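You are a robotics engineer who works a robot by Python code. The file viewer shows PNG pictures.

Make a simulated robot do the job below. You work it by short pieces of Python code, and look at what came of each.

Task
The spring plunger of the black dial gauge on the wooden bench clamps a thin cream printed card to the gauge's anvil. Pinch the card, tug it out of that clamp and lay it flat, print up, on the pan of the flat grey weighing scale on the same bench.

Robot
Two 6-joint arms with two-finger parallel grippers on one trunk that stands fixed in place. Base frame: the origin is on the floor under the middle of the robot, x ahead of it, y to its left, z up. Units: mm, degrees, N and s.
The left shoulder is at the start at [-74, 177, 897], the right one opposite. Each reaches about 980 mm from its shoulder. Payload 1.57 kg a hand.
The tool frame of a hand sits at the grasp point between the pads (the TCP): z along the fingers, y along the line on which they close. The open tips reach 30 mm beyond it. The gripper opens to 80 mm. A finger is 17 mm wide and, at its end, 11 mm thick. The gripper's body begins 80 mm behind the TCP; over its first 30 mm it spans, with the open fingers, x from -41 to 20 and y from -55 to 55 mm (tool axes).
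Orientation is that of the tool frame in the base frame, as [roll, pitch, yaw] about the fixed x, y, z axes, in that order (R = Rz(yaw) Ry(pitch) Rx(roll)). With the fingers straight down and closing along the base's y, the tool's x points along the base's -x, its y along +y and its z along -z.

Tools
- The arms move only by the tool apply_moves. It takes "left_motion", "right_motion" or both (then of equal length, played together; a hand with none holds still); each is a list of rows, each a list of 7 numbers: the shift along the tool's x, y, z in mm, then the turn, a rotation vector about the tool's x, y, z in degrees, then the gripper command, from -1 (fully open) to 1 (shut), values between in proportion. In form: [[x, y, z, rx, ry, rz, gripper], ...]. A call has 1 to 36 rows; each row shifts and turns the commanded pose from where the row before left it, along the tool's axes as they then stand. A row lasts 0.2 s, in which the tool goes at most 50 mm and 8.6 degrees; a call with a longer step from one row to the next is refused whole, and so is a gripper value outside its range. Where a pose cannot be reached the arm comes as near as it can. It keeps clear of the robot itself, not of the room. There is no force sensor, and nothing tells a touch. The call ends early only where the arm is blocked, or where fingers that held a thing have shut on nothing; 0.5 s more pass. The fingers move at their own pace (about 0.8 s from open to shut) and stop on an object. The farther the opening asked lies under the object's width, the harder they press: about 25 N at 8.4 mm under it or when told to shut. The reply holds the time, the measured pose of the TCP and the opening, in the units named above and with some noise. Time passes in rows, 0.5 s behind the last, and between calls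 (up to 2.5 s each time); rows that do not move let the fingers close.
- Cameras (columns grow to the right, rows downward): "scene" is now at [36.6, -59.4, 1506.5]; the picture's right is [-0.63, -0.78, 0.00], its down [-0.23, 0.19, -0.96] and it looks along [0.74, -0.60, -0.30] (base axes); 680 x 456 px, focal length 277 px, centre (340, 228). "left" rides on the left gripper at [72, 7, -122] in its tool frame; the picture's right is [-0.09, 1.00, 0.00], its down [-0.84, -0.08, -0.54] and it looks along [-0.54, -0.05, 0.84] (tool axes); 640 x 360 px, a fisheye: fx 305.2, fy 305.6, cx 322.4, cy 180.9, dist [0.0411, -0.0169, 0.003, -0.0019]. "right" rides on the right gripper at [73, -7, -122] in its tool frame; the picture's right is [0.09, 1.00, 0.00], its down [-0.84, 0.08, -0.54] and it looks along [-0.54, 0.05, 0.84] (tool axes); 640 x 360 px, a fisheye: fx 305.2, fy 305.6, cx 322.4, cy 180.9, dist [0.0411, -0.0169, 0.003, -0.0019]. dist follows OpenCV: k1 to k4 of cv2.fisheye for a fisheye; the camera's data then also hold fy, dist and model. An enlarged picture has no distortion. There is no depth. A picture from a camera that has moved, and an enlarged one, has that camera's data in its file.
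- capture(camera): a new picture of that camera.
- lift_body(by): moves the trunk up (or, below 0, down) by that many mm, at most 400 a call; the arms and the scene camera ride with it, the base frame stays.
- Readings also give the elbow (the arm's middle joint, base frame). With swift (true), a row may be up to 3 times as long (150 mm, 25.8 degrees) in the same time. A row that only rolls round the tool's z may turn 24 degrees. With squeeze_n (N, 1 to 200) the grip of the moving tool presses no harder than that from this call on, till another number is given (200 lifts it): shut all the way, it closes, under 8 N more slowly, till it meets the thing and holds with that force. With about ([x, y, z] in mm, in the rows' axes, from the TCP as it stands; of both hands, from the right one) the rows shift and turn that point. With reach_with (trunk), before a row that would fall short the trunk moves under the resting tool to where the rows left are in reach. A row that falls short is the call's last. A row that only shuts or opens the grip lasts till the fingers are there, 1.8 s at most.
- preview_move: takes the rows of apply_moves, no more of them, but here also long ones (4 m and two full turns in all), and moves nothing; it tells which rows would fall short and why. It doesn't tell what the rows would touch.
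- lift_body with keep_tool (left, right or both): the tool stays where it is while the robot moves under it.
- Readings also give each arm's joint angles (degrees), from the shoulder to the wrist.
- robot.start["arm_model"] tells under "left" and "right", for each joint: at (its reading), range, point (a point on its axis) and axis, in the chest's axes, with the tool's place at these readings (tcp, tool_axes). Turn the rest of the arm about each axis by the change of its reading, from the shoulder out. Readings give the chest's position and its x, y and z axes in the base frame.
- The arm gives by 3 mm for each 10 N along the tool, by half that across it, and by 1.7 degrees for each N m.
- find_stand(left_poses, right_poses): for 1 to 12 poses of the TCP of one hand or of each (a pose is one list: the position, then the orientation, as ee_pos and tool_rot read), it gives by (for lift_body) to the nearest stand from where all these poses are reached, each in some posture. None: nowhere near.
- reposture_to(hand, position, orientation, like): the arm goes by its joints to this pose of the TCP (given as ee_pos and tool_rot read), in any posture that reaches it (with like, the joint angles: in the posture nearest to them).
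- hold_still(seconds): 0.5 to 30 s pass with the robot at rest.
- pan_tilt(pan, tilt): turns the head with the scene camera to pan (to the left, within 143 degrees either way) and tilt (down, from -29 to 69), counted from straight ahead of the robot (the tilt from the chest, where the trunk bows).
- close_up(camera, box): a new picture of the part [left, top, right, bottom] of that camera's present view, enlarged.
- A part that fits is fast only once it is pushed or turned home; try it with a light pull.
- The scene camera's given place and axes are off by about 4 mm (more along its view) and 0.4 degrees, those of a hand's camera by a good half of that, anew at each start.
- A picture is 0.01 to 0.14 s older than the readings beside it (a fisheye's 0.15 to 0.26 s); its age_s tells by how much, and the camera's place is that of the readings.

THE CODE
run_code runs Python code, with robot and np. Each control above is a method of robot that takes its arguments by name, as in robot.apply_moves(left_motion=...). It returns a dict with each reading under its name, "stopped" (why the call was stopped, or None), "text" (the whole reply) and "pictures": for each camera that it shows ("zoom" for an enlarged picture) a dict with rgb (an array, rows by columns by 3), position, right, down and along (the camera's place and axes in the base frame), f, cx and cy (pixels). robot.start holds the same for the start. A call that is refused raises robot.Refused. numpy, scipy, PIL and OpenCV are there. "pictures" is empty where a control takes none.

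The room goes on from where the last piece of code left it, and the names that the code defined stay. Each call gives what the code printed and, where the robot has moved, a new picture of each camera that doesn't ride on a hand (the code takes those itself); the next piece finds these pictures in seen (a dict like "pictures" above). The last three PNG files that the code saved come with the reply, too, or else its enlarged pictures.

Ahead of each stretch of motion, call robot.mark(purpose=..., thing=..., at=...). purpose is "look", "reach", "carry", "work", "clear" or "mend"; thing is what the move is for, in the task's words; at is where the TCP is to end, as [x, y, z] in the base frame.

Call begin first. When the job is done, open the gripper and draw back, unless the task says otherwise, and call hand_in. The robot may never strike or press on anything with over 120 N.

Request:
begin()

```text
The code runs in /workdir/runs/start0.
time: 0.0
left_ee_pos: [349.3, -23.8, 1205.8]
left_tool_rot: [-180.0, -0.1, -180.0]
left_width: 80.0
left_joint angles: [-32.3, 20.4, 0.0, 29.2, -5.8, 80.8, 32.8]
left_elbow: [85.9, 113.1, 1192.8]
right_ee_pos: [339.4, -412.1, 1158.3]
right_tool_rot: [-180.0, 0.0, 180.0]
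right_width: 80.1
right_joint angles: [36.9, 9.8, 0.0, 47.7, 6.6, 81.3, -37.4]
right_elbow: [36.6, -210.0, 1220.6]
trunk travel left (down, up): [-179.0, 148.0]
chest position: [-103.6, -0.2, 902.7]
chest axes: [[0.9821, 0.0002, -0.1882], [-0.0002, 1.0, 0.0], [0.1882, 0.0, 0.9821]]
head pan, tilt: [-38.9, 17.2]
at 0 s; pictures: scene
```

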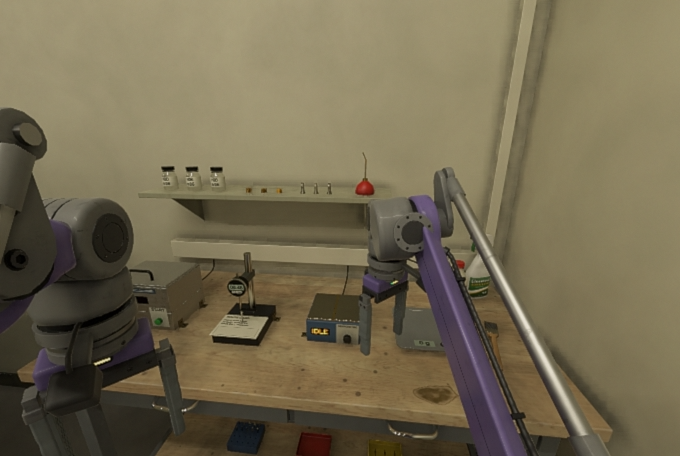

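```python
import json
print(robot.start.keys())
print(robot.start['arm_model'])
p=robot.start['pictures']['scene']
print({k:v for k,v in p.items() if k!='rgb'})
z=robot.close_up(camera='scene',box=[190,240,310,360])
z2=robot.close_up(camera='scene',box=[370,270,490,380])
z3=robot.close_up(camera='scene',box=[100,220,540,456])
print(z['text'])
```

```text
dict_keys(['stopped', 'text', 'time', 'left_ee_pos', 'left_tool_rot', 'left_width', 'left_joint angles', 'left_elbow', 'right_ee_pos', 'right_tool_rot', 'right_width', 'right_joint angles', 'right_elbow', 'trunk travel left (down, up)', 'chest position', 'chest axes', 'head pan, tilt', 'pictures', 'arm_model'])
{'left': {'at': [-32.28, 20.41, 0.0, 29.16, -5.84, 80.84, 32.77], 'range': [[-129.0, 129.0], [-52.0, 84.0], [0.0, 0.0], [28.0, 167.0], [-164.0, 164.0], [-115.0, 115.0], [-172.0, 172.0]], 'point': [[30.0, 176.6, -161.9], [30.0, 176.6, 0.0], [60.4, 157.4, 96.5], [131.2, 112.6, 321.7], [261.7, 30.2, 598.3], [346.3, -23.2, 598.3], [358.5, -23.2, 534.5]], 'axis': [[0.0, 0.0, 1.0], [0.0, 0.0, 0.0], [0.0, 0.0, 0.0], [0.0, 0.0, 0.0], [-0.8454, 0.5341, 0.0], [0.5313, 0.841, 0.1018], [-0.1883, 0.0001, 0.9821]], 'slides': [False, False, False, False, False, False, False], 'tcp': [387.7, -23.3, 382.2], 'tool_axes': [[-0.9821, -0.0003, -0.1883], [-0.0003, 1.0, -0.0001], [0.1883, -0.0001, -0.9821]]}, 'right': {'at': [36.85, 9.79, 0.0, 47.74, 6.56, 81.34, -37.36], 'range': [[-129.0, 129.0], [-52.0, 84.0], [0.0, 0.0], [28.0, 167.0], [-164.0, 164.0], [-115.0, 115.0], [-172.0, 172.0]], 'point': [[30.0, -176.6, -161.9], [30.0, -176.6, 0.0], [44.0, -187.1, 101.5], [76.7, -211.5, 338.2], [264.3, -352.2, 551.3], [344.3, -412.2, 551.3], [356.5, -412.2, 487.4]], 'axis': [[0.0, 0.0, -1.0], [0.0, 0.0, 0.0], [0.0, 0.0, 0.0], [0.0, 0.0, 0.0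], [0.8002, -0.5998, 0.0], [0.5959, 0.7949, 0.1143], [0.1882, 0.0, -0.9821]], 'slides': [False, False, False, False, False, False, False], 'tcp': [385.7, -412.1, 335.2], 'tool_axes': [[-0.9821, -0.0002, -0.1883], [-0.0002, 1.0, 0.0], [0.1882, 0.0, -0.9821]]}}
{'position': array([  36.6,  -59.4, 1506.5]), 'right': array([-0.628 , -0.7782,  0.    ]), 'down': array([-0.2302,  0.1857, -0.9553]), 'along': array([ 0.7434, -0.5999, -0.2958]), 'f': 277.4, 'cx': 340.0, 'cy': 228.0, 'age_s': 0.089}
3.80 times; it has an f, cx and cy of its own
at 0 s; pictures: 002_zoom.png, 003_zoom.png, 004_zoom.png
```

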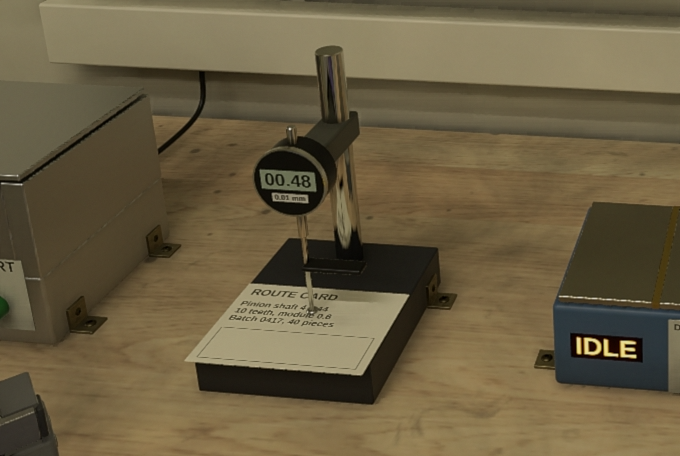

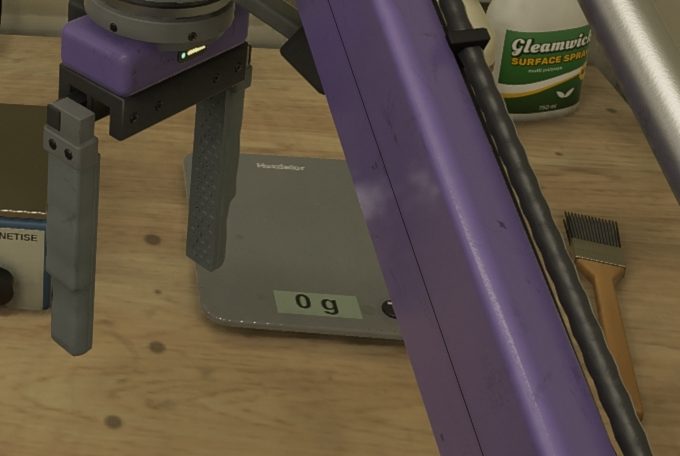

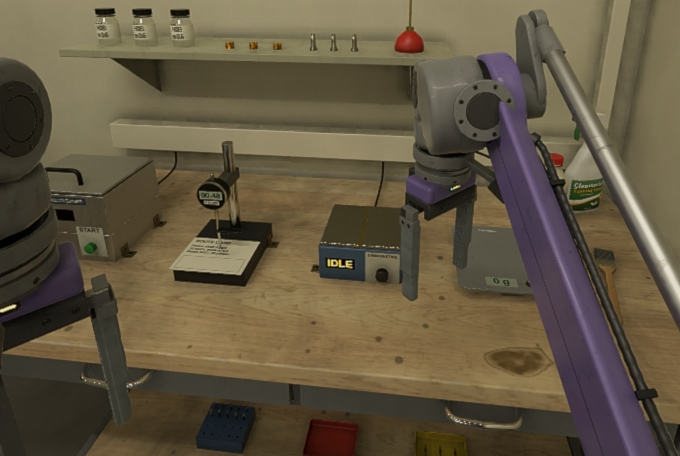

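```python
from PIL import Image
import cv2
S0=robot.start['pictures']['scene']
L0=robot.capture(camera='left')['pictures']['left']
R0=robot.capture(camera='right')['pictures']['right']
for n,p in (('L0',L0),('R0',R0)):
    print({k:v for k,v in p.items() if k!='rgb'})
    Image.fromarray(p['rgb']).resize((1280,720),Image.LANCZOS).save(n+'.png')
Z1=z['pictures']['zoom'];Z2=z2['pictures']['zoom'];Z3=z3['pictures']['zoom']
print({k:v for k,v in Z1.items() if k!='rgb'})
```

```text
{'position': array([ 275.9,  -16.3, 1326.2]), 'right': array([9.100e-02, 9.959e-01, 4.000e-04]), 'down': array([ 0.8367, -0.0768,  0.5423]), 'along': array([ 0.54  , -0.049 , -0.8402]), 'f': 305.2, 'cx': 322.4, 'cy': 180.9, 'fy': 305.6, 'dist': array([ 0.0411, -0.0169,  0.003 , -0.0019]), 'model': 'fisheye', 'age_s': 0.194}
{'position': array([ 265.9, -418.8, 1282. ]), 'right': array([-9.210e-02,  9.957e-01,  2.000e-04]), 'down': array([0.8365, 0.0772, 0.5425]), 'along': array([ 0.5402,  0.0501, -0.8401]), 'f': 305.2, 'cx': 322.4, 'cy': 180.9, 'fy': 305.6, 'dist': array([ 0.0411, -0.0169,  0.003 , -0.0019]), 'model': 'fisheye', 'age_s': 0.227}
{'position': array([  36.6,  -59.4, 1506.5]), 'right': array([-0.628 , -0.7782,  0.    ]), 'down': array([-0.2302,  0.1857, -0.9553]), 'along': array([ 0.7434, -0.5999, -0.2958]), 'f': 1054.2, 'cx': 682.0, 'cy': -45.6, 'age_s': 0.089}
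at 0 s; pictures: L0.png, R0.png
```

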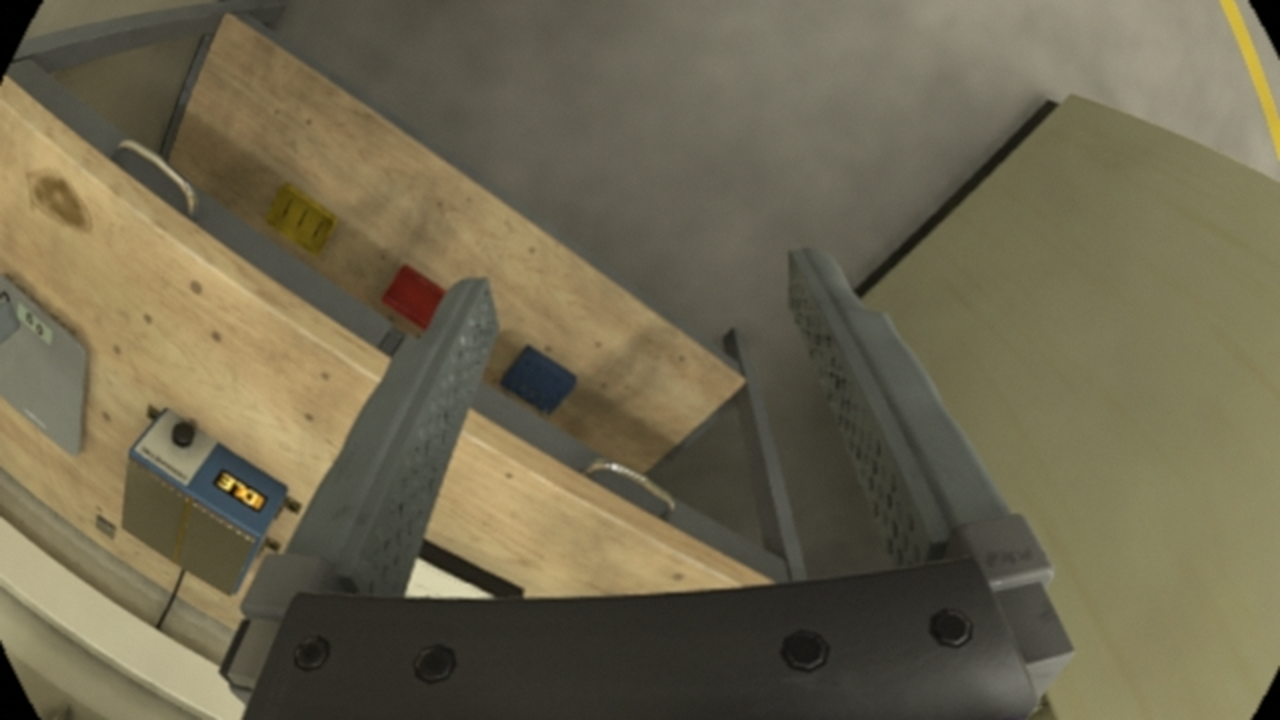

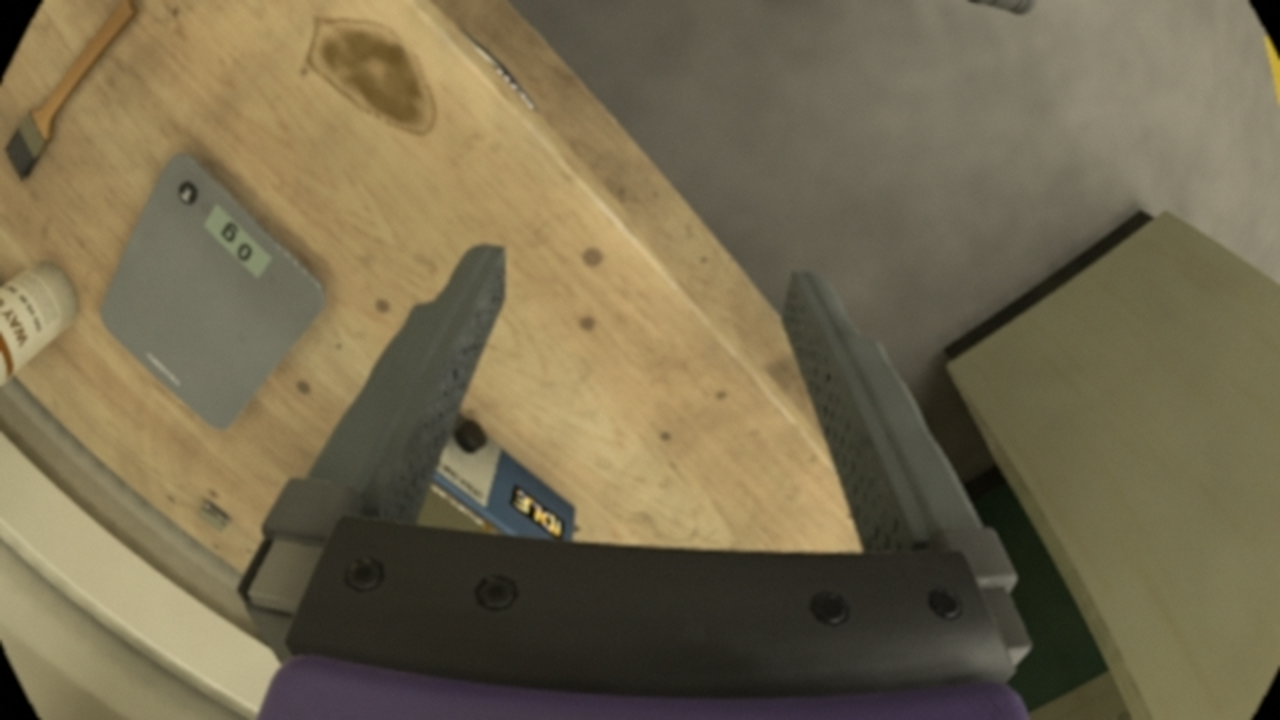

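```python
from scipy.spatial.transform import Rotation as Rot
def ray(p,u,v):
    if p.get('model')=='fisheye':
        K=np.array([[p['f'],0,p['cx']],[0,p['fy'],p['cy']],[0,0,1.]])
        x,y=cv2.fisheye.undistortPoints(np.array([[[u,v]]],float),K,np.array(p['dist'],float).reshape(4,1))[0,0]
    else:
        x=(u-p['cx'])/p['f'];y=(v-p['cy'])/p.get('fy',p['f'])
    d=x*np.array(p['right'])+y*np.array(p['down'])+np.array(p['along'])
    return np.array(p['position'],float),d/np.linalg.norm(d)
def proj(p,X):
    d=np.array(X,float)-p['position']
    c=np.array([d@p['right'],d@p['down'],d@p['along']])
    if p.get('model')=='fisheye':
        r=np.hypot(c[0],c[1]);th=np.arctan2(r,c[2]);k=p['dist']
        td=th*(1+k[0]*th**2+k[1]*th**4+k[2]*th**6+k[3]*th**8)
        return np.array([p['cx']+p['f']*td*c[0]/r,p['cy']+p['fy']*td*c[1]/r])
    return np.array([p['cx']+p['f']*c[0]/c[2],p['cy']+p.get('fy',p['f'])*c[1]/c[2]])
def tri(*rays):
    A=np.zeros((3,3));b=np.zeros(3)
    for o,d in rays:
        M=np.eye(3)-np.outer(d,d);A+=M;b+=M@o
    X=np.linalg.solve(A,b)
    return X,[round(float(np.linalg.norm(np.cross(X-o,d))),1) for o,d in rays]
def onz(p,u,v,z):
    o,d=ray(p,u,v);return o+d*(z-o[2])/d[2]
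np.set_printoptions(precision=1,suppress=True)
def zoom(cam,box,name=None):
    q=robot.close_up(camera=cam,box=box)['pictures']['zoom']
    if name: Image.fromarray(q['rgb']).save(name)
    return q
A=zoom('scene',[300,340,474,456],'a.png')
B=zoom('right',[120,0,420,240],'b.png')
C=zoom('left',[0,70,260,260],'c.png')
for q in (A,B,C): print({k:v for k,v in q.items() if k!='rgb'},q['rgb'].shape)
```

```text
{'position': array([  36.6,  -59.4, 1506.5]), 'right': array([-0.6, -0.8,  0. ]), 'down': array([-0.2,  0.2, -1. ]), 'along': array([ 0.7, -0.6, -0.3]), 'f': 1084.2, 'cx': 156.3, 'cy': -435.0, 'age_s': 0.089} (456, 680, 3)
{'position': array([ 265.9, -418.8, 1282. ]), 'right': array([-0.1,  1. ,  0. ]), 'down': array([0.8, 0.1, 0.5]), 'along': array([ 0.5,  0.1, -0.8]), 'f': 510.1, 'cx': 450.6, 'cy': 463.2, 'age_s': 0.227} (640, 640, 3)
{'position': array([ 275.9,  -16.3, 1326.2]), 'right': array([0.1, 1. , 0. ]), 'down': array([ 0.8, -0.1,  0.5]), 'along': array([ 0.5, -0. , -0.8]), 'f': 400.3, 'cx': 722.8, 'cy': 359.1, 'age_s': 0.194} (640, 640, 3)
at 0 s; pictures: a.png, b.png, c.png
```

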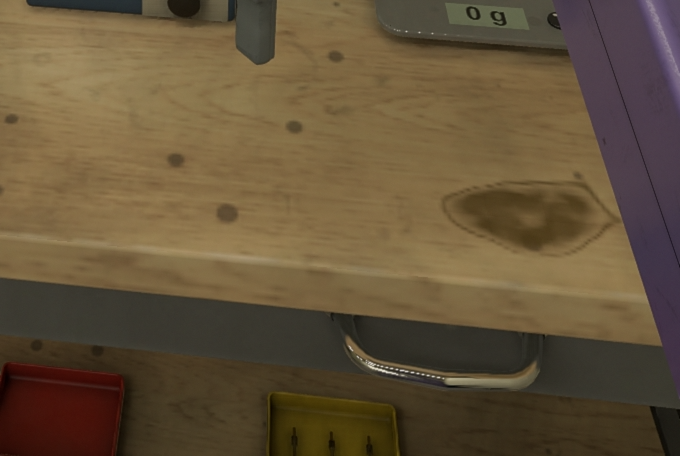

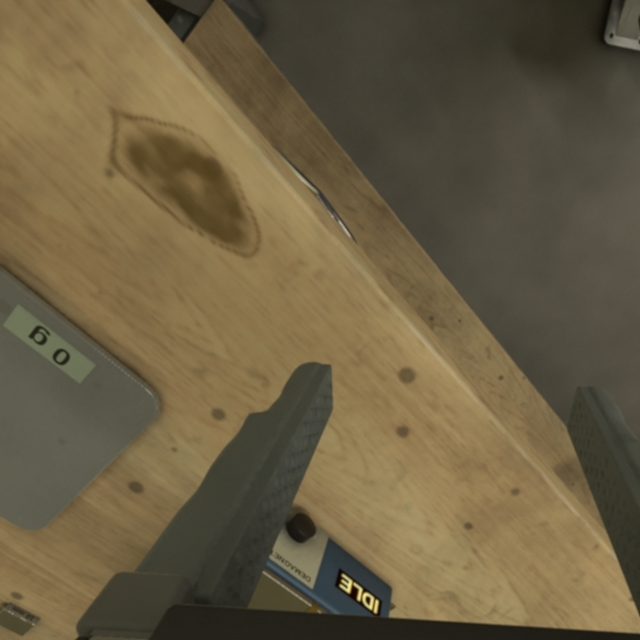

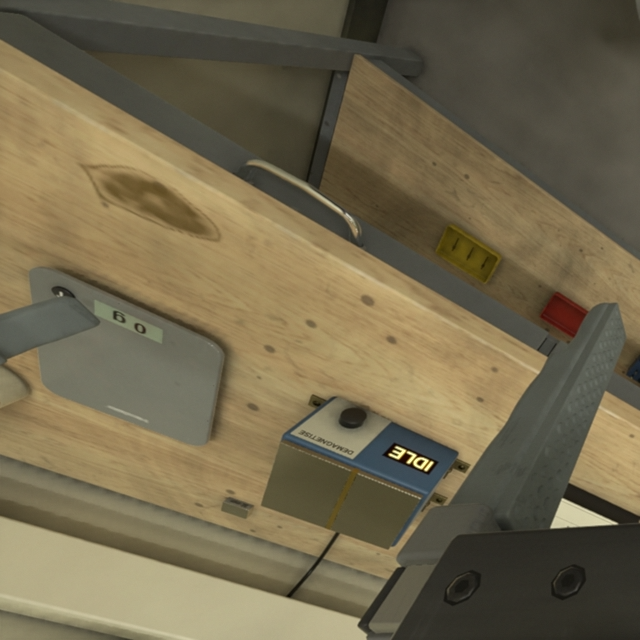

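```python
np.set_printoptions(precision=3,suppress=True)
print(tri(ray(A,227,213),ray(B,407,375),ray(C,367.5,300)))
print(tri(ray(A,176,160),ray(B,403,431),ray(C,391,339.5)))
print(tri(ray(A,294,127),ray(C,311,324)))
print(tri(ray(A,336,57),ray(B,218,414),ray(C,269,348)))
print(tri(ray(A,11,119),ray(B,468,525),ray(C,480,400)))
print('display')
print(tri(ray(Z2,274,291),ray(B,80,384),ray(C,162,344)))
print(tri(ray(Z2,278,313),ray(B,96,364),ray(C,164,329)))
print(tri(ray(Z2,362,319),ray(B,19,304),ray(C,94,299)))
print(tri(ray(Z2,356,296),ray(B,3,325),ray(C,95,315)))
D=zoom('left',[190,250,280,320],'a.png')
E=zoom('scene',[205,295,281,351],'b.png')
F=zoom('right',[30,60,190,230],'c.png')
for q in (D,E,F): print({k:v for k,v in q.items() if k!='rgb'},q['rgb'].shape)
```

```text
(array([ 429.844, -437.508,  903.332]), [2.2, 1.0, 1.5])
(array([ 481.741, -438.513,  903.473]), [2.3, 1.4, 1.6])
(array([ 450.1  , -516.614,  908.082]), [1.6, 1.6])
(array([ 477.791, -591.788,  906.027]), [1.2, 0.7, 1.3])
(array([ 583.552, -371.606,  900.685]), [3.0, 2.7, 2.3])
display
(array([ 450.663, -684.727,  924.919]), [2.2, 1.0, 2.6])
(array([ 433.731, -668.266,  924.068]), [1.1, 0.8, 1.8])
(array([ 391.517, -707.439,  926.64 ]), [2.0, 1.0, 2.1])
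(array([ 408.807, -725.713,  925.623]), [2.3, 1.6, 2.8])
{'position': array([ 275.9,  -16.3, 1326.2]), 'right': array([0.091, 0.996, 0.   ]), 'down': array([ 0.837, -0.077,  0.542]), 'along': array([ 0.54 , -0.049, -0.84 ]), 'f': 1822.5, 'cx': 898.0, 'cy': -362.1, 'age_s': 0.194} (640, 640, 3)
{'position': array([  36.6,  -59.4, 1506.5]), 'right': array([-0.628, -0.778,  0.   ]), 'down': array([-0.23 ,  0.186, -0.955]), 'along': array([ 0.743, -0.6  , -0.296]), 'f': 2259.0, 'cx': 1129.9, 'cy': -545.6, 'age_s': 0.089} (456, 680, 3)
{'position': array([ 265.9, -418.8, 1282. ]), 'right': array([-0.092,  0.996,  0.   ]), 'down': array([0.837, 0.077, 0.542]), 'along': array([ 0.54,  0.05, -0.84]), 'f': 632.2, 'cx': 931.6, 'cy': 439.3, 'age_s': 0.227} (640, 640, 3)
at 0 s; pictures: a.png, b.png, c.png
```

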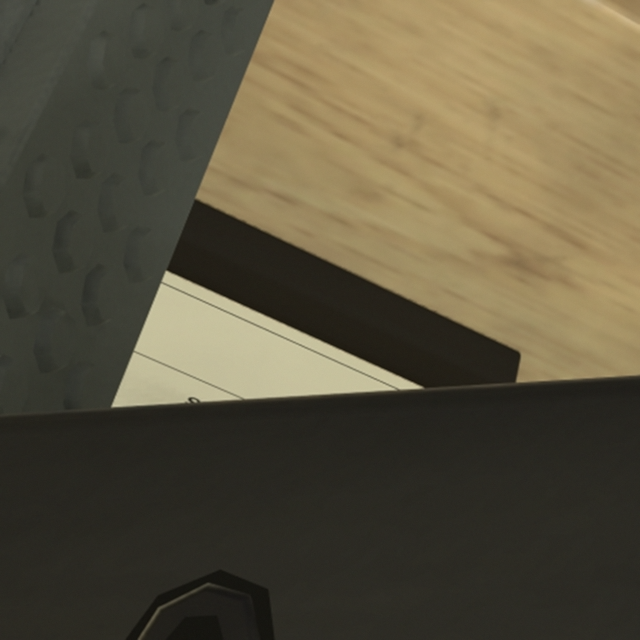

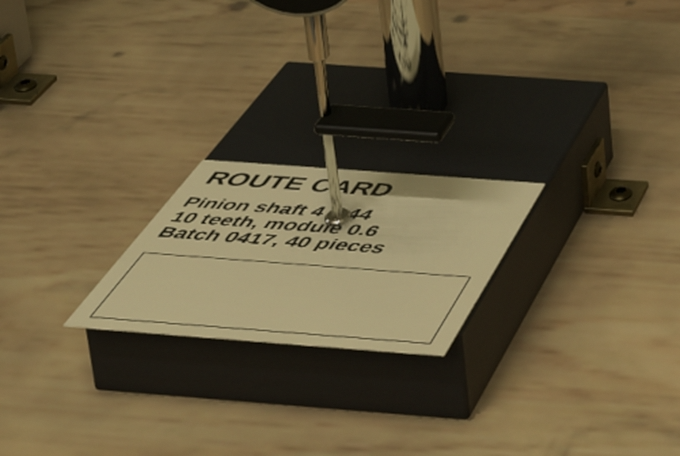

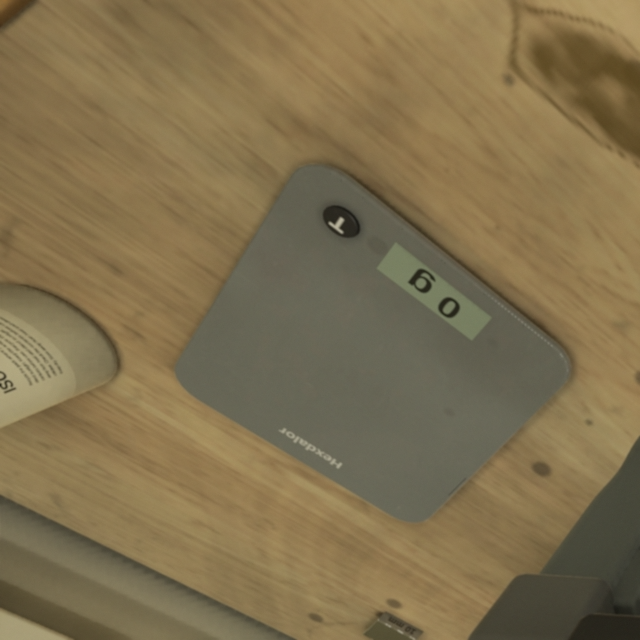

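```python
print(tri(ray(E,96,389),ray(D,520,352)))
for zb in (900,903):
    bl=onz(E,96,389,zb);br=onz(E,469,418,zb);print('base bottom',bl,br,np.linalg.norm(bl-br), onz(D,520,352,zb),onz(D,196,199,zb))
    # top of base right front corner
    for h in (28,30,32,35,40,45): print(h,proj(E,br+[0,0,h]),proj(E,bl+[0,0,h]))
for zc in (930,935,940,945):
    c=[onz(E,*q,zc) for q in ((63,325),(445,356),(545,183),(206,160))]
    print(zc,np.array(c),[np.linalg.norm(c[i]-c[(i+1)%4]) for i in range(4)])
    e=[onz(D,168,270,zc),onz(D,426,387,zc)]
    t=(c[1]-c[0]);t/=np.linalg.norm(t);n=np.cross([0,0,1],t)
    print(' edge in left cam',[(q-c[0])@n for q in e],n,'plunger',onz(E,336,218,zc),'base back',onz(E,287,62,zc),onz(E,608,82,zc))
print('scale')
for q in ((304,155),(582,362),(420,530),(168,376),(341,221),(394,242),(491,317),(474,341),(377,267)):
    print(onz(F,*q,924))
```

```text
(array([ 821.674, -199.619,  924.624]), [1.6, 1.6])
base bottom [ 857.74  -205.888  900.   ] [ 751.45  -312.088  900.   ] 150.2525615145859 [ 852.248 -210.222  900.   ] [ 758.526 -305.067  900.   ]
28 [462.658 356.697] [ 86.242 328.479]
30 [462.195 352.266] [ 85.531 324.107]
32 [461.732 347.828] [ 84.819 319.728]
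35 [461.036 341.161] [ 83.75 313.15]
40 [459.873 330.017] [ 81.963 302.155]
45 [458.706 318.835] [ 80.17  291.123]
base bottom [ 853.678 -205.164  903.   ] [ 747.914 -310.838  903.   ] 149.50935016331835 [ 848.191 -208.857  903.   ] [ 755.128 -303.034  903.   ]
28 [462.625 356.389] [ 86.192 328.175]
30 [462.161 351.935] [ 85.478 323.78 ]
32 [461.695 347.475] [ 84.763 319.38 ]
35 [460.996 340.774] [ 83.688 312.768]
40 [459.827 329.573] [ 81.892 301.717]
45 [458.654 318.333] [ 80.09  290.628]
930 [[ 862.567 -199.016  930.   ]
 [ 753.464 -306.19   930.   ]
 [ 830.597 -382.547  930.   ]
 [ 937.304 -276.366  930.   ]] [np.float64(152.93733731799492), np.float64(108.53567117193313), np.float64(150.53528260252855), np.float64(107.55827778763629)]
 edge in left cam [np.float64(2.026352550471299), np.float64(0.3870502320042524)] [ 0.701 -0.713  0.   ] plunger [ 862.417 -305.051  930.   ] base back [ 991.766 -330.139  930.   ] [ 883.607 -437.964  930.   ]
935 [[ 855.403 -197.805  935.   ]
 [ 747.246 -304.05   935.   ]
 [ 823.711 -379.745  935.   ]
 [ 929.492 -274.485  935.   ]] [np.float64(151.6109076795041), np.float64(107.59433837772745), np.float64(149.22968604916753), np.float64(106.62542195253114)]
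 edge in left cam [np.float64(1.0514392532595476), np.float64(-0.5671752520012905)] [ 0.701 -0.713  0.   ] plunger [ 855.255 -302.92   935.   ] base back [ 983.482 -327.79   935.   ] [ 876.261 -434.681  935.   ]
940 [[ 848.24  -196.594  940.   ]
 [ 741.029 -301.909  940.   ]
 [ 816.824 -376.942  940.   ]
 [ 921.681 -272.603  940.   ]] [np.float64(150.28447804101327), np.float64(106.65300558352145), np.float64(147.9240894958064), np.float64(105.69256611742576)]
 edge in left cam [np.float64(0.07652595604761886), np.float64(-1.5214007360069113)] [ 0.701 -0.713  0.   ] plunger [ 848.092 -300.789  940.   ] base back [ 975.198 -325.442  940.   ] [ 868.915 -431.398  940.   ]
945 [[ 841.076 -195.383  945.   ]
 [ 734.812 -299.769  945.   ]
 [ 809.938 -374.139  945.   ]
 [ 913.869 -270.721  945.   ]] [np.float64(148.9580484025224), np.float64(105.71167278931573), np.float64(146.61849294244533), np.float64(104.75971028232054)]
 edge in left cam [np.float64(-0.8983873411641372), np.float64(-2.4756262200124803)] [ 0.701 -0.713  0.   ] plunger [ 840.93  -298.659  945.   ] base back [ 966.913 -323.094  945.   ] [ 861.569 -428.115  945.   ]
scale
[ 350.246 -740.088  924.   ]
[ 458.95  -620.183  924.   ]
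[ 610.898 -768.419  924.   ]
[ 493.061 -883.089  924.   ]
[ 383.441 -734.69   924.   ]
[ 392.657 -709.824  924.   ]
[ 433.527 -668.316  924.   ]
[ 450.514 -683.105  924.   ]
[ 408.29  -724.735  924.   ]
at 0 s; pictures: none, as the robot has not moved
```

```python
G=zoom('scene',[345,260,435,360],'a.png')
H=zoom('scene',[0,310,220,456],'b.png')
I=zoom('right',[190,100,460,290],'c.png')
def Rm(rpy): return Rot.from_euler('xyz',rpy,degrees=True).as_matrix()
def rpy(R): return Rot.from_matrix(R).as_euler('xyz',degrees=True)
def toolR(yaw,a,up=1):
    n=np.array([np.cos(np.radians(yaw)),np.sin(np.radians(yaw)),0]);a=np.radians(a)
    zt=n*np.cos(a)-np.array([0,0,1])*np.sin(a)
    yt=up*(n*np.sin(a)+np.array([0,0,1])*np.cos(a))
    return np.c_[np.cross(yt,zt),yt,zt]
def row(p0,R0,p1,R1,g):
    return [*map(float,R0.T@(np.array(p1)-p0)),*map(float,Rot.from_matrix(R0.T@R1).as_rotvec(degrees=True)),float(g)]
p0=np.array(robot.start['right_ee_pos']);Rr0=Rm(robot.start['right_tool_rot'])
edge=np.array([793,-249,941.])
print('bench edge',onz(A,0,240,903),onz(A,640,298,903))
for up in (1,-1):
    Rg=toolR(-45.5,15,up)
    pre=edge-Rg[:,2]*100; g=edge-Rg[:,2]*21
    Rs=toolR(-45,25,up); ps=np.array([455,-728,960.])-Rs[:,2]*21
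    print(up,rpy(Rg),np.linalg.norm(row(p0,Rr0,pre,Rg,0)[3:6]))
    print(robot.preview_move(right_motion=[row(p0,Rr0,pre,Rg,0),row(pre,Rg,g,Rg,0),row(g,Rg,pre,Rg,0),row(pre,Rg,ps,Rs,0)])['text'])
    print(robot.find_stand(right_poses=[[*map(float,q),*map(float,rpy(R))] for q,R in ((pre,Rg),(g,Rg),(ps,Rs))])['text'])
```

```text
bench edge [ 504.611 -311.562  903.   ] [ 233.735 -585.917  903.   ]
1 [105.    0.   44.5] 145.03648299892095
right hand would fall short: row 1, 2, 3, 4 (row 1: joint 6 at its end (1 is at the shoulder); short by 29.0 mm and 10.0 degrees; another posture of the arm reaches the last pose; with reach_with the robot looks for a place from which the rows are in reach)
by: 100.0
-1 [-105.     0.  -135.5] 85.50706617950985
every row is in reach
by: 100.0
at 0 s; pictures: scene, a.png, b.png, c.png
```

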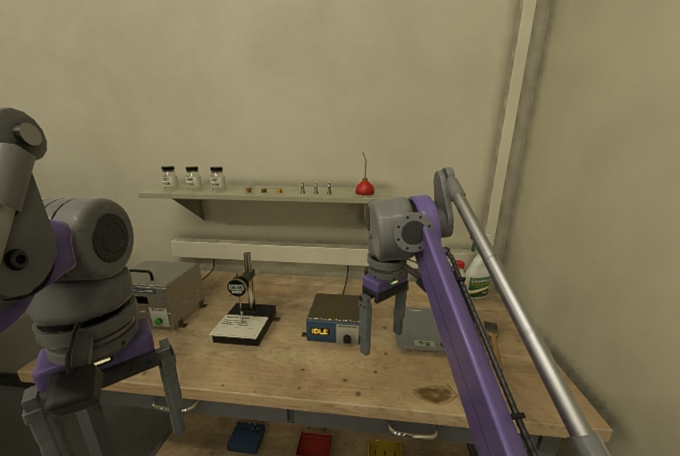

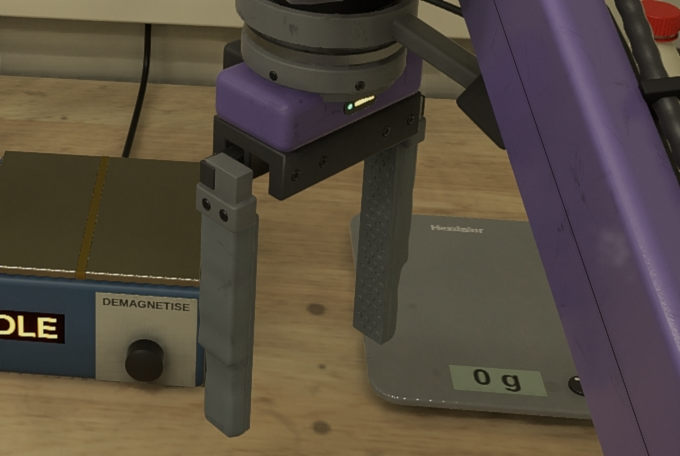

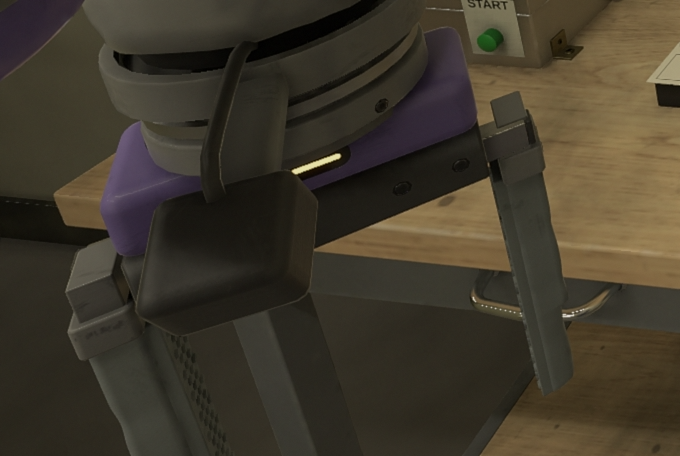

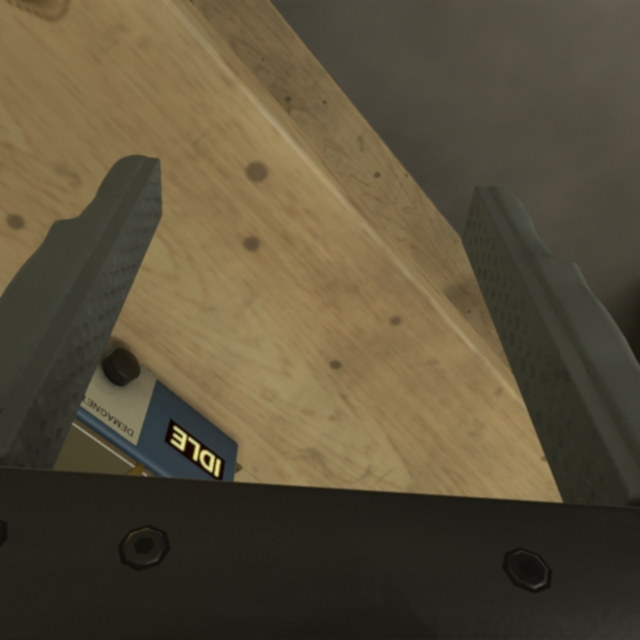

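```python
for y in (-40,40):
    for x in (8.5,-8.5):
        print(x,y,proj(I,p0+Rr0@[x,y,30]),proj(G,p0+Rr0@[x,y,30]))
cp=np.array(robot.start['chest position']);CA=np.array(robot.start['chest axes']).T
for q in robot.start['arm_model']['right']['point']:
    X=cp+CA@q;print(X,proj(S0,X))
# rod end relative to arm plane
o,d=ray(S0,452,180);oc=CA.T@(o-cp);dc=CA.T@d
P=np.array([264.3,-352.2,551.3]);rad=np.array([.8,-.6,0]);lat=np.array([-.6,-.8,0])
for l in (0,20,40):
    t=(l-(oc-P)@lat)/(dc@lat);X=oc+t*dc-P;print(l,X@rad,X[2])
J=zoom('scene',[340,140,680,456],'a.png')
J=zoom('scene',[0,90,300,330],'b.png')
```

```text
8.5 -40 [155.471 157.567] [381.826 346.982]
-8.5 -40 [157.931 218.407] [352.606 327.67 ]
8.5 40 [471.47  184.826] [254.851 428.888]
-8.5 40 [457.364 242.854] [226.011 405.88 ]
[-104.571 -176.794  738.052] [ 599.02  1299.694]
[ -74.102 -176.794  897.054] [ 605.002 1193.095]
[ -41.248 -187.291  994.102] [ 581.583 1015.296]
[  35.419 -211.685 1220.411] [528.918 616.598]
[ 259.794 -352.347 1394.39 ] [404.983 228.976]
[ 338.374 -412.331 1379.334] [389.859 220.078]
[ 338.33  -412.329 1314.282] [387.93  255.369]
0 -157.6015388537947 62.106865322541694
20 -110.96477097722192 60.78331951991083
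40 -64.3280031006491 59.45977371727986
at 0 s; pictures: a.png, b.png
```

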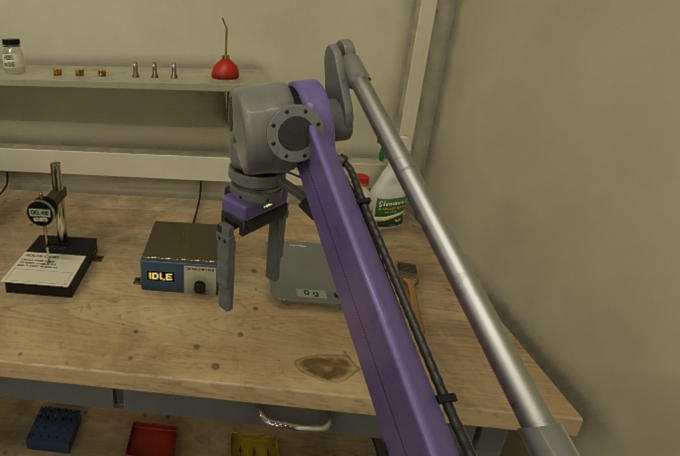

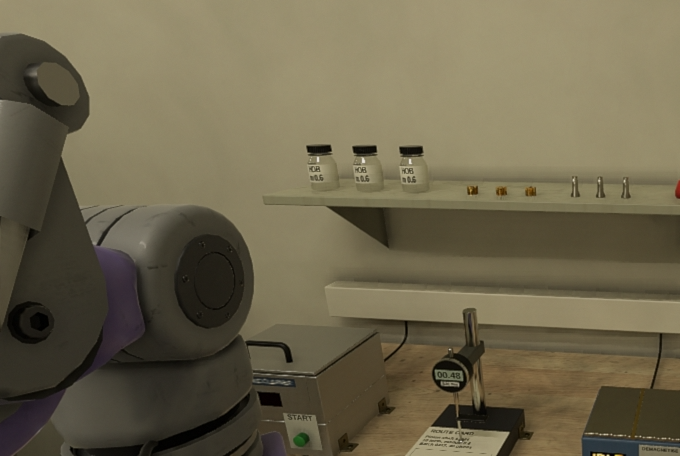

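```python
from scipy.spatial.transform import Slerp
def armpts(p,R,cp=cp,CA=CA):
    W=p-R[:,2]*220;w=CA.T@(W-cp)-[30,-176.6,0]
    yaw=np.arctan2(w[1],w[0]);r=np.hypot(w[0],w[1])-100;z=w[2];d=np.hypot(r,z)
    e=np.arctan2(z,r)+np.arccos(np.clip((343.2**2+d*d-316.9**2)/(2*343.2*d),-1,1))
    f=lambda r,z: cp+CA@(np.array([r*np.cos(yaw),r*np.sin(yaw),z])+[30,-176.6,0])
    ax=CA@[np.cos(yaw),np.sin(yaw),0]
    return f(343.2*np.cos(e),343.2*np.sin(e)),f(r,z),W,d,np.degrees(np.arccos(ax@R[:,2]))
def segd(a,b,c,d):
    P=a+np.linspace(0,1,40)[:,None]*(b-a);Q=c+np.linspace(0,1,40)[:,None]*(d-c)
    return np.linalg.norm(P[:,None]-Q[None],axis=2).min()
def bez(P,t):
    P=[np.array(q,float) for q in P]
    while len(P)>1: P=[a+(b-a)*t for a,b in zip(P,P[1:])]
    return P[0]
def ease(N):
    v=np.minimum(np.minimum(np.arange(N)+.6,N-np.arange(N)-.4),3.);return np.cumsum(v)/v.sum()
def path(P,Ra,Rb,N):
    s=Slerp([0,1],Rot.from_matrix([Ra,Rb]))
    return [(bez(P,t),s(min(t,1)).as_matrix()) for t in ease(N)]
def rows(p,R,poses,g):
    out=[];g=np.broadcast_to(g,len(poses))
    for (q,S),gi in zip(poses,g):
        out.append(row(p,R,q,S,gi));p,R=q,S
    return out
def gw(w): return 1-w/40.
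def check(poses):
    for q,S in poses:
        El,B5,W,d,j6=armpts(q,S)
        lf=(np.array([349,-70,1176.]),np.array([349,-70,1430.]))
        print(q.round(),'tip',(q+S[:,2]*30).round(),'reach %.0f j6 %.0f left %.0f'%(d,j6,min(segd(El,B5,*lf),segd(B5,W,*lf))))
Rg=toolR(-45.5,15,-1)
pre=edge-Rg[:,2]*70
ps=path([p0,[520,-350,1000],pre],Rr0,Rg,17)
check(ps)
rw=rows(p0,Rr0,ps,np.linspace(-1,gw(24),17))
print(np.array(rw).round(1))
print(robot.preview_move(right_motion=rw)['text'])
print('demag',onz(Z3,320,278,903),onz(Z3,400,284,903))
```

```text
[ 344. -410. 1154.] tip [ 345. -411. 1124.] reach 621 j6 80 left 282
[ 358. -405. 1142.] tip [ 359. -407. 1112.] reach 612 j6 78 left 272
[ 381. -397. 1124.] tip [ 383. -401. 1094.] reach 599 j6 74 left 254
[ 407. -386. 1104.] tip [ 410. -393. 1075.] reach 585 j6 70 left 233
[ 434. -375. 1086.] tip [ 438. -384. 1057.] reach 572 j6 66 left 211
[ 461. -363. 1068.] tip [ 467. -374. 1041.] reach 561 j6 63 left 188
[ 489. -350. 1052.] tip [ 496. -363. 1026.] reach 552 j6 61 left 166
[ 517. -336. 1037.] tip [ 526. -350. 1012.] reach 546 j6 60 left 144
[ 546. -321. 1022.] tip [ 556. -337. 1000.] reach 542 j6 59 left 124
[ 575. -305. 1010.] tip [ 587. -323.  989.] reach 541 j6 58 left 105
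[ 604. -288.  998.] tip [ 618. -307.  979.] reach 544 j6 58 left 89
[ 634. -271.  987.] tip [ 649. -291.  971.] reach 550 j6 57 left 80
[ 664. -252.  978.] tip [ 681. -273.  964.] reach 560 j6 57 left 80
[ 695. -233.  970.] tip [ 714. -254.  958.] reach 573 j6 57 left 87
[ 722. -216.  964.] tip [ 742. -237.  954.] reach 587 j6 56 left 98
[ 739. -205.  960.] tip [ 759. -226.  952.] reach 597 j6 56 left 107
[ 746. -201.  959.] tip [ 766. -221.  951.] reach 600 j6 56 left 110
[[ -5.1   1.8   4.4   1.   -0.4  -0.5  -1. ]
 [-13.6   5.   11.6   2.7  -1.1  -1.4  -0.9]
 [-22.3   8.9  18.2   4.3  -1.8  -2.3  -0.8]
 [-26.1  11.4  19.8   5.   -2.   -2.7  -0.7]
 [-26.5  12.4  18.5   5.   -2.   -2.7  -0.6]
 [-27.2  13.2  17.    5.   -2.   -2.7  -0.6]
 [-28.   13.6  15.5   5.   -2.   -2.7  -0.5]
 [-28.9  13.7  14.1   5.   -2.   -2.7  -0.4]
 [-29.9  13.5  12.7   5.   -2.   -2.7  -0.3]
 [-31.   13.   11.4   5.   -2.   -2.7  -0.2]
 [-32.1  12.2  10.2   5.   -2.   -2.7  -0.1]
 [-33.2  11.1   9.3   5.   -2.   -2.7  -0. ]
 [-34.3   9.8   8.5   5.   -2.   -2.7   0. ]
 [-35.4   8.2   8.1   5.   -2.   -2.7   0.1]
 [-31.5   5.6   6.9   4.3  -1.8  -2.3   0.2]
 [-19.8   2.6   4.3   2.7  -1.1  -1.4   0.3]
 [ -7.5   0.8   1.7   1.   -0.4  -0.5   0.4]]
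every row is in reach
demag [ 675.272 -440.284  903.   ] [ 558.893 -556.334  903.   ]
at 0 s; pictures: scene
```

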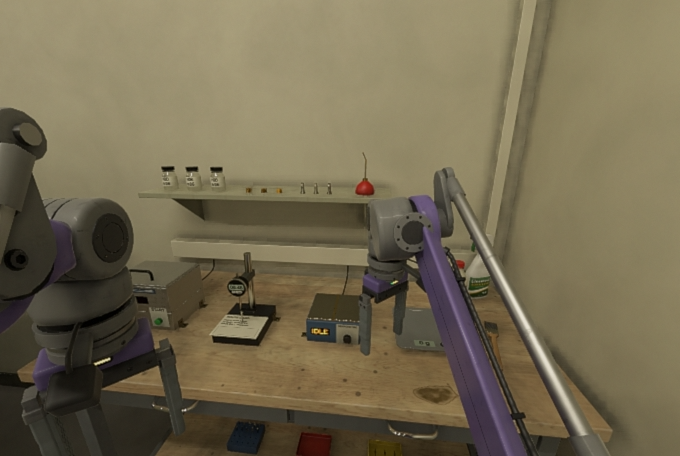

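```python
robot.mark(purpose='reach',thing='thin cream printed card',at=[float(v) for v in (edge-Rg[:,2]*21).round()])
r=robot.apply_moves(right_motion=rw)
print(r['text'])
def st(r): return np.array(r['right_ee_pos']),Rm(r['right_tool_rot'])
r1=r
R1=robot.capture(camera='right')['pictures']['right']
Image.fromarray(R1['rgb']).resize((1280,720),Image.LANCZOS).save('a.png')
K1=zoom('right',[230,0,430,200],'b.png')
E1=zoom('scene',[170,290,290,370],'c.png')
```

```text
time: 3.9
left_ee_pos: [349.4, -23.7, 1205.8]
left_tool_rot: [-180.0, -0.1, -180.0]
left_width: 80.0
left_joint angles: [-32.3, 20.4, 0.0, 29.2, -5.8, 80.8, 32.8]
left_elbow: [85.9, 113.1, 1192.8]
right_ee_pos: [745.4, -199.8, 960.5]
right_tool_rot: [-105.0, -0.2, -136.0]
right_width: 24.3
right_joint angles: [-11.5, 42.8, 0.0, 91.5, -81.2, 56.1, 2.8]
right_elbow: [198.4, -129.7, 1102.0]
right joints allow a turn about the tool's z of: [170.0, -170.0]
trunk travel left (down, up): [-179.0, 148.0]
chest position: [-103.6, -0.2, 902.7]
chest axes: [[0.9821, 0.0, -0.1882], [0.0, 1.0, 0.0], [0.1882, 0.0, 0.9821]]
head pan, tilt: [-38.9, 17.2]
at 4 s; pictures: scene, a.png, b.png, c.png
```

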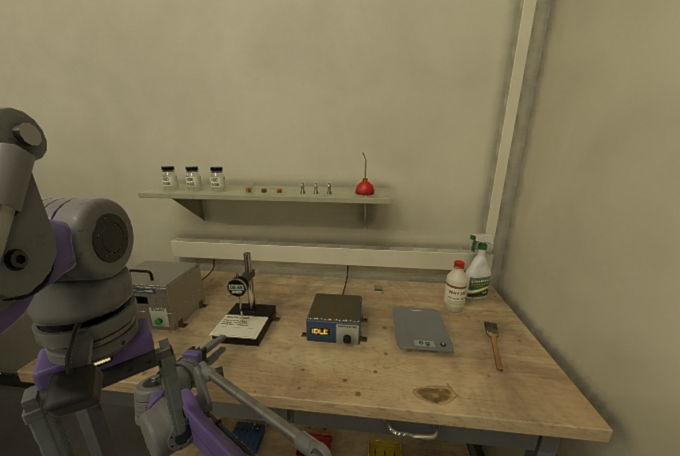

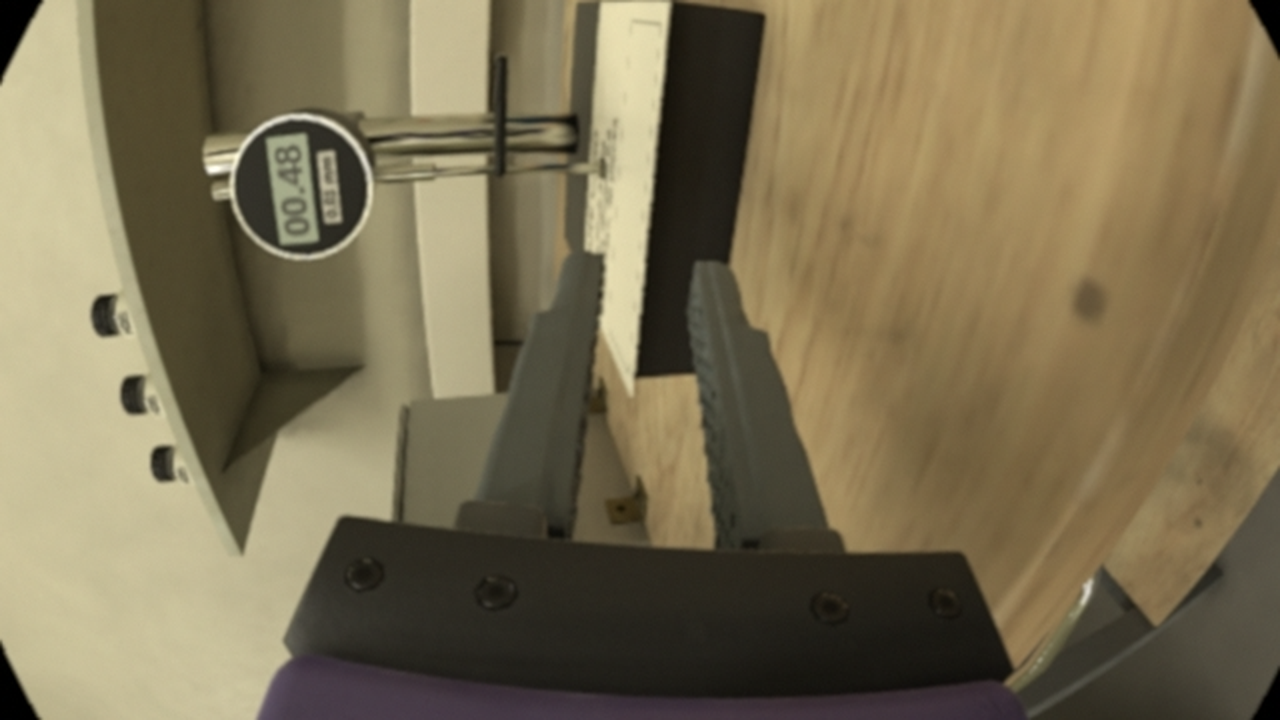

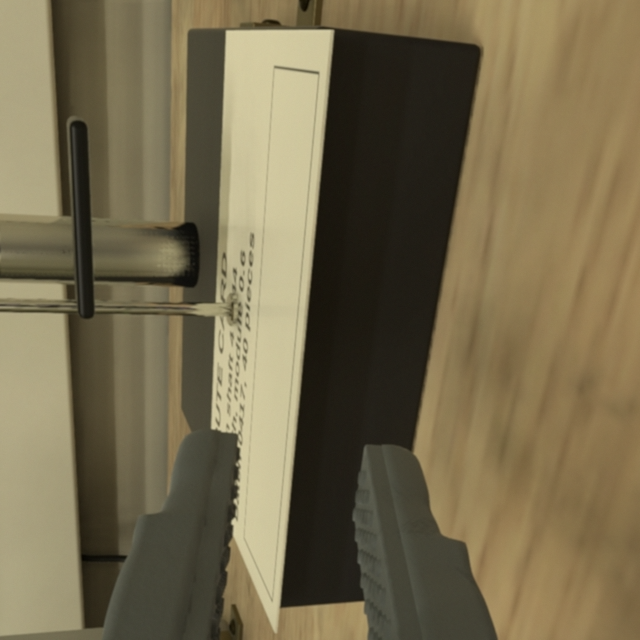

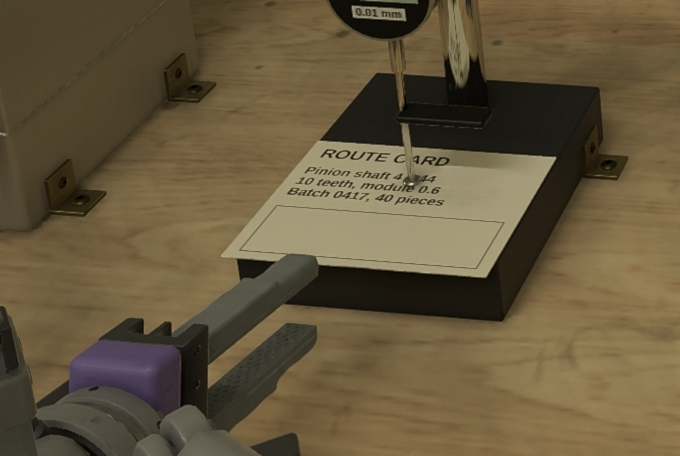

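```python
p1,Rr1=st(r1)
S1=seen['scene']
for nm,a,b in (('FL',(63,325),(277,634)),('FR',(445,356),(333.5,30)),('BR',(545,183),(225,30)),('BL',(206,160),None),('baseL',(96,389),None),('baseR',(469,418),(481,46)),('plunger',(336,218),(234,308)),('boxFR',(432,344),(319,72)),('boxBR',(470,277),(274,66)),('baseback',(608,82),(188,30))):
    if b: print(nm,tri(ray(E,*a),ray(K1,*b)))
for y in (-12.15,12.15):
    for x in (8.5,-8.5):
        X=p1+Rr1@[x,y,30];print(x,y,X,proj(K1,X),proj(E1,X))
K2=zoom('right',[280,110,380,210],'a.png')
E2=zoom('scene',[195,315,275,369],'b.png')
Sc=zoom('scene',[375,285,485,359],'c.png')
for y in (-12.15,12.15):
    for x in (8.5,-8.5):
        X=p1+Rr1@[x,y,30];print(x,y,proj(K2,X),proj(E2,X))
print(K1['f'],K2['f'],E2['f'])
```

```text
FL (array([ 852.569, -200.667,  936.818]), [3.3, 3.3])
FR (array([ 737.612, -301.159,  941.827]), [0.8, 0.8])
BR (array([ 812.359, -375.831,  942.14 ]), [1.0, 1.0])
baseR (array([ 745.071, -309.96 ,  904.987]), [0.3, 0.3])
plunger (array([ 840.334, -300.905,  943.073]), [2.8, 2.8])
boxFR (array([ 746.349, -299.876,  942.341]), [0.8, 0.8])
boxBR (array([ 773.797, -326.838,  942.31 ]), [1.2, 1.2])
baseback (array([ 867.019, -431.132,  940.487]), [0.8, 0.8])
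8.5 -12.15 [ 761.61  -228.802  964.501] [231.014 440.468] [328.201 277.086]
-8.5 -12.15 [ 773.838 -216.993  964.442] [226.793 517.851] [296.766 274.402]
8.5 12.15 [ 757.182 -224.335  941.029] [355.966 451.057] [327.608 323.919]
-8.5 12.15 [ 769.411 -212.526  940.97 ] [345.108 527.337] [296.212 321.12 ]
8.5 -12.15 [128.521 130.452] [280.293 199.766]
-8.5 -12.15 [118.946 305.999] [233.449 195.767]
8.5 12.15 [411.98  154.473] [279.409 269.555]
-8.5 12.15 [387.349 327.519] [232.624 265.385]
839.7 1904.9 2342.7
at 4 s; pictures: a.png, b.png, c.png
```

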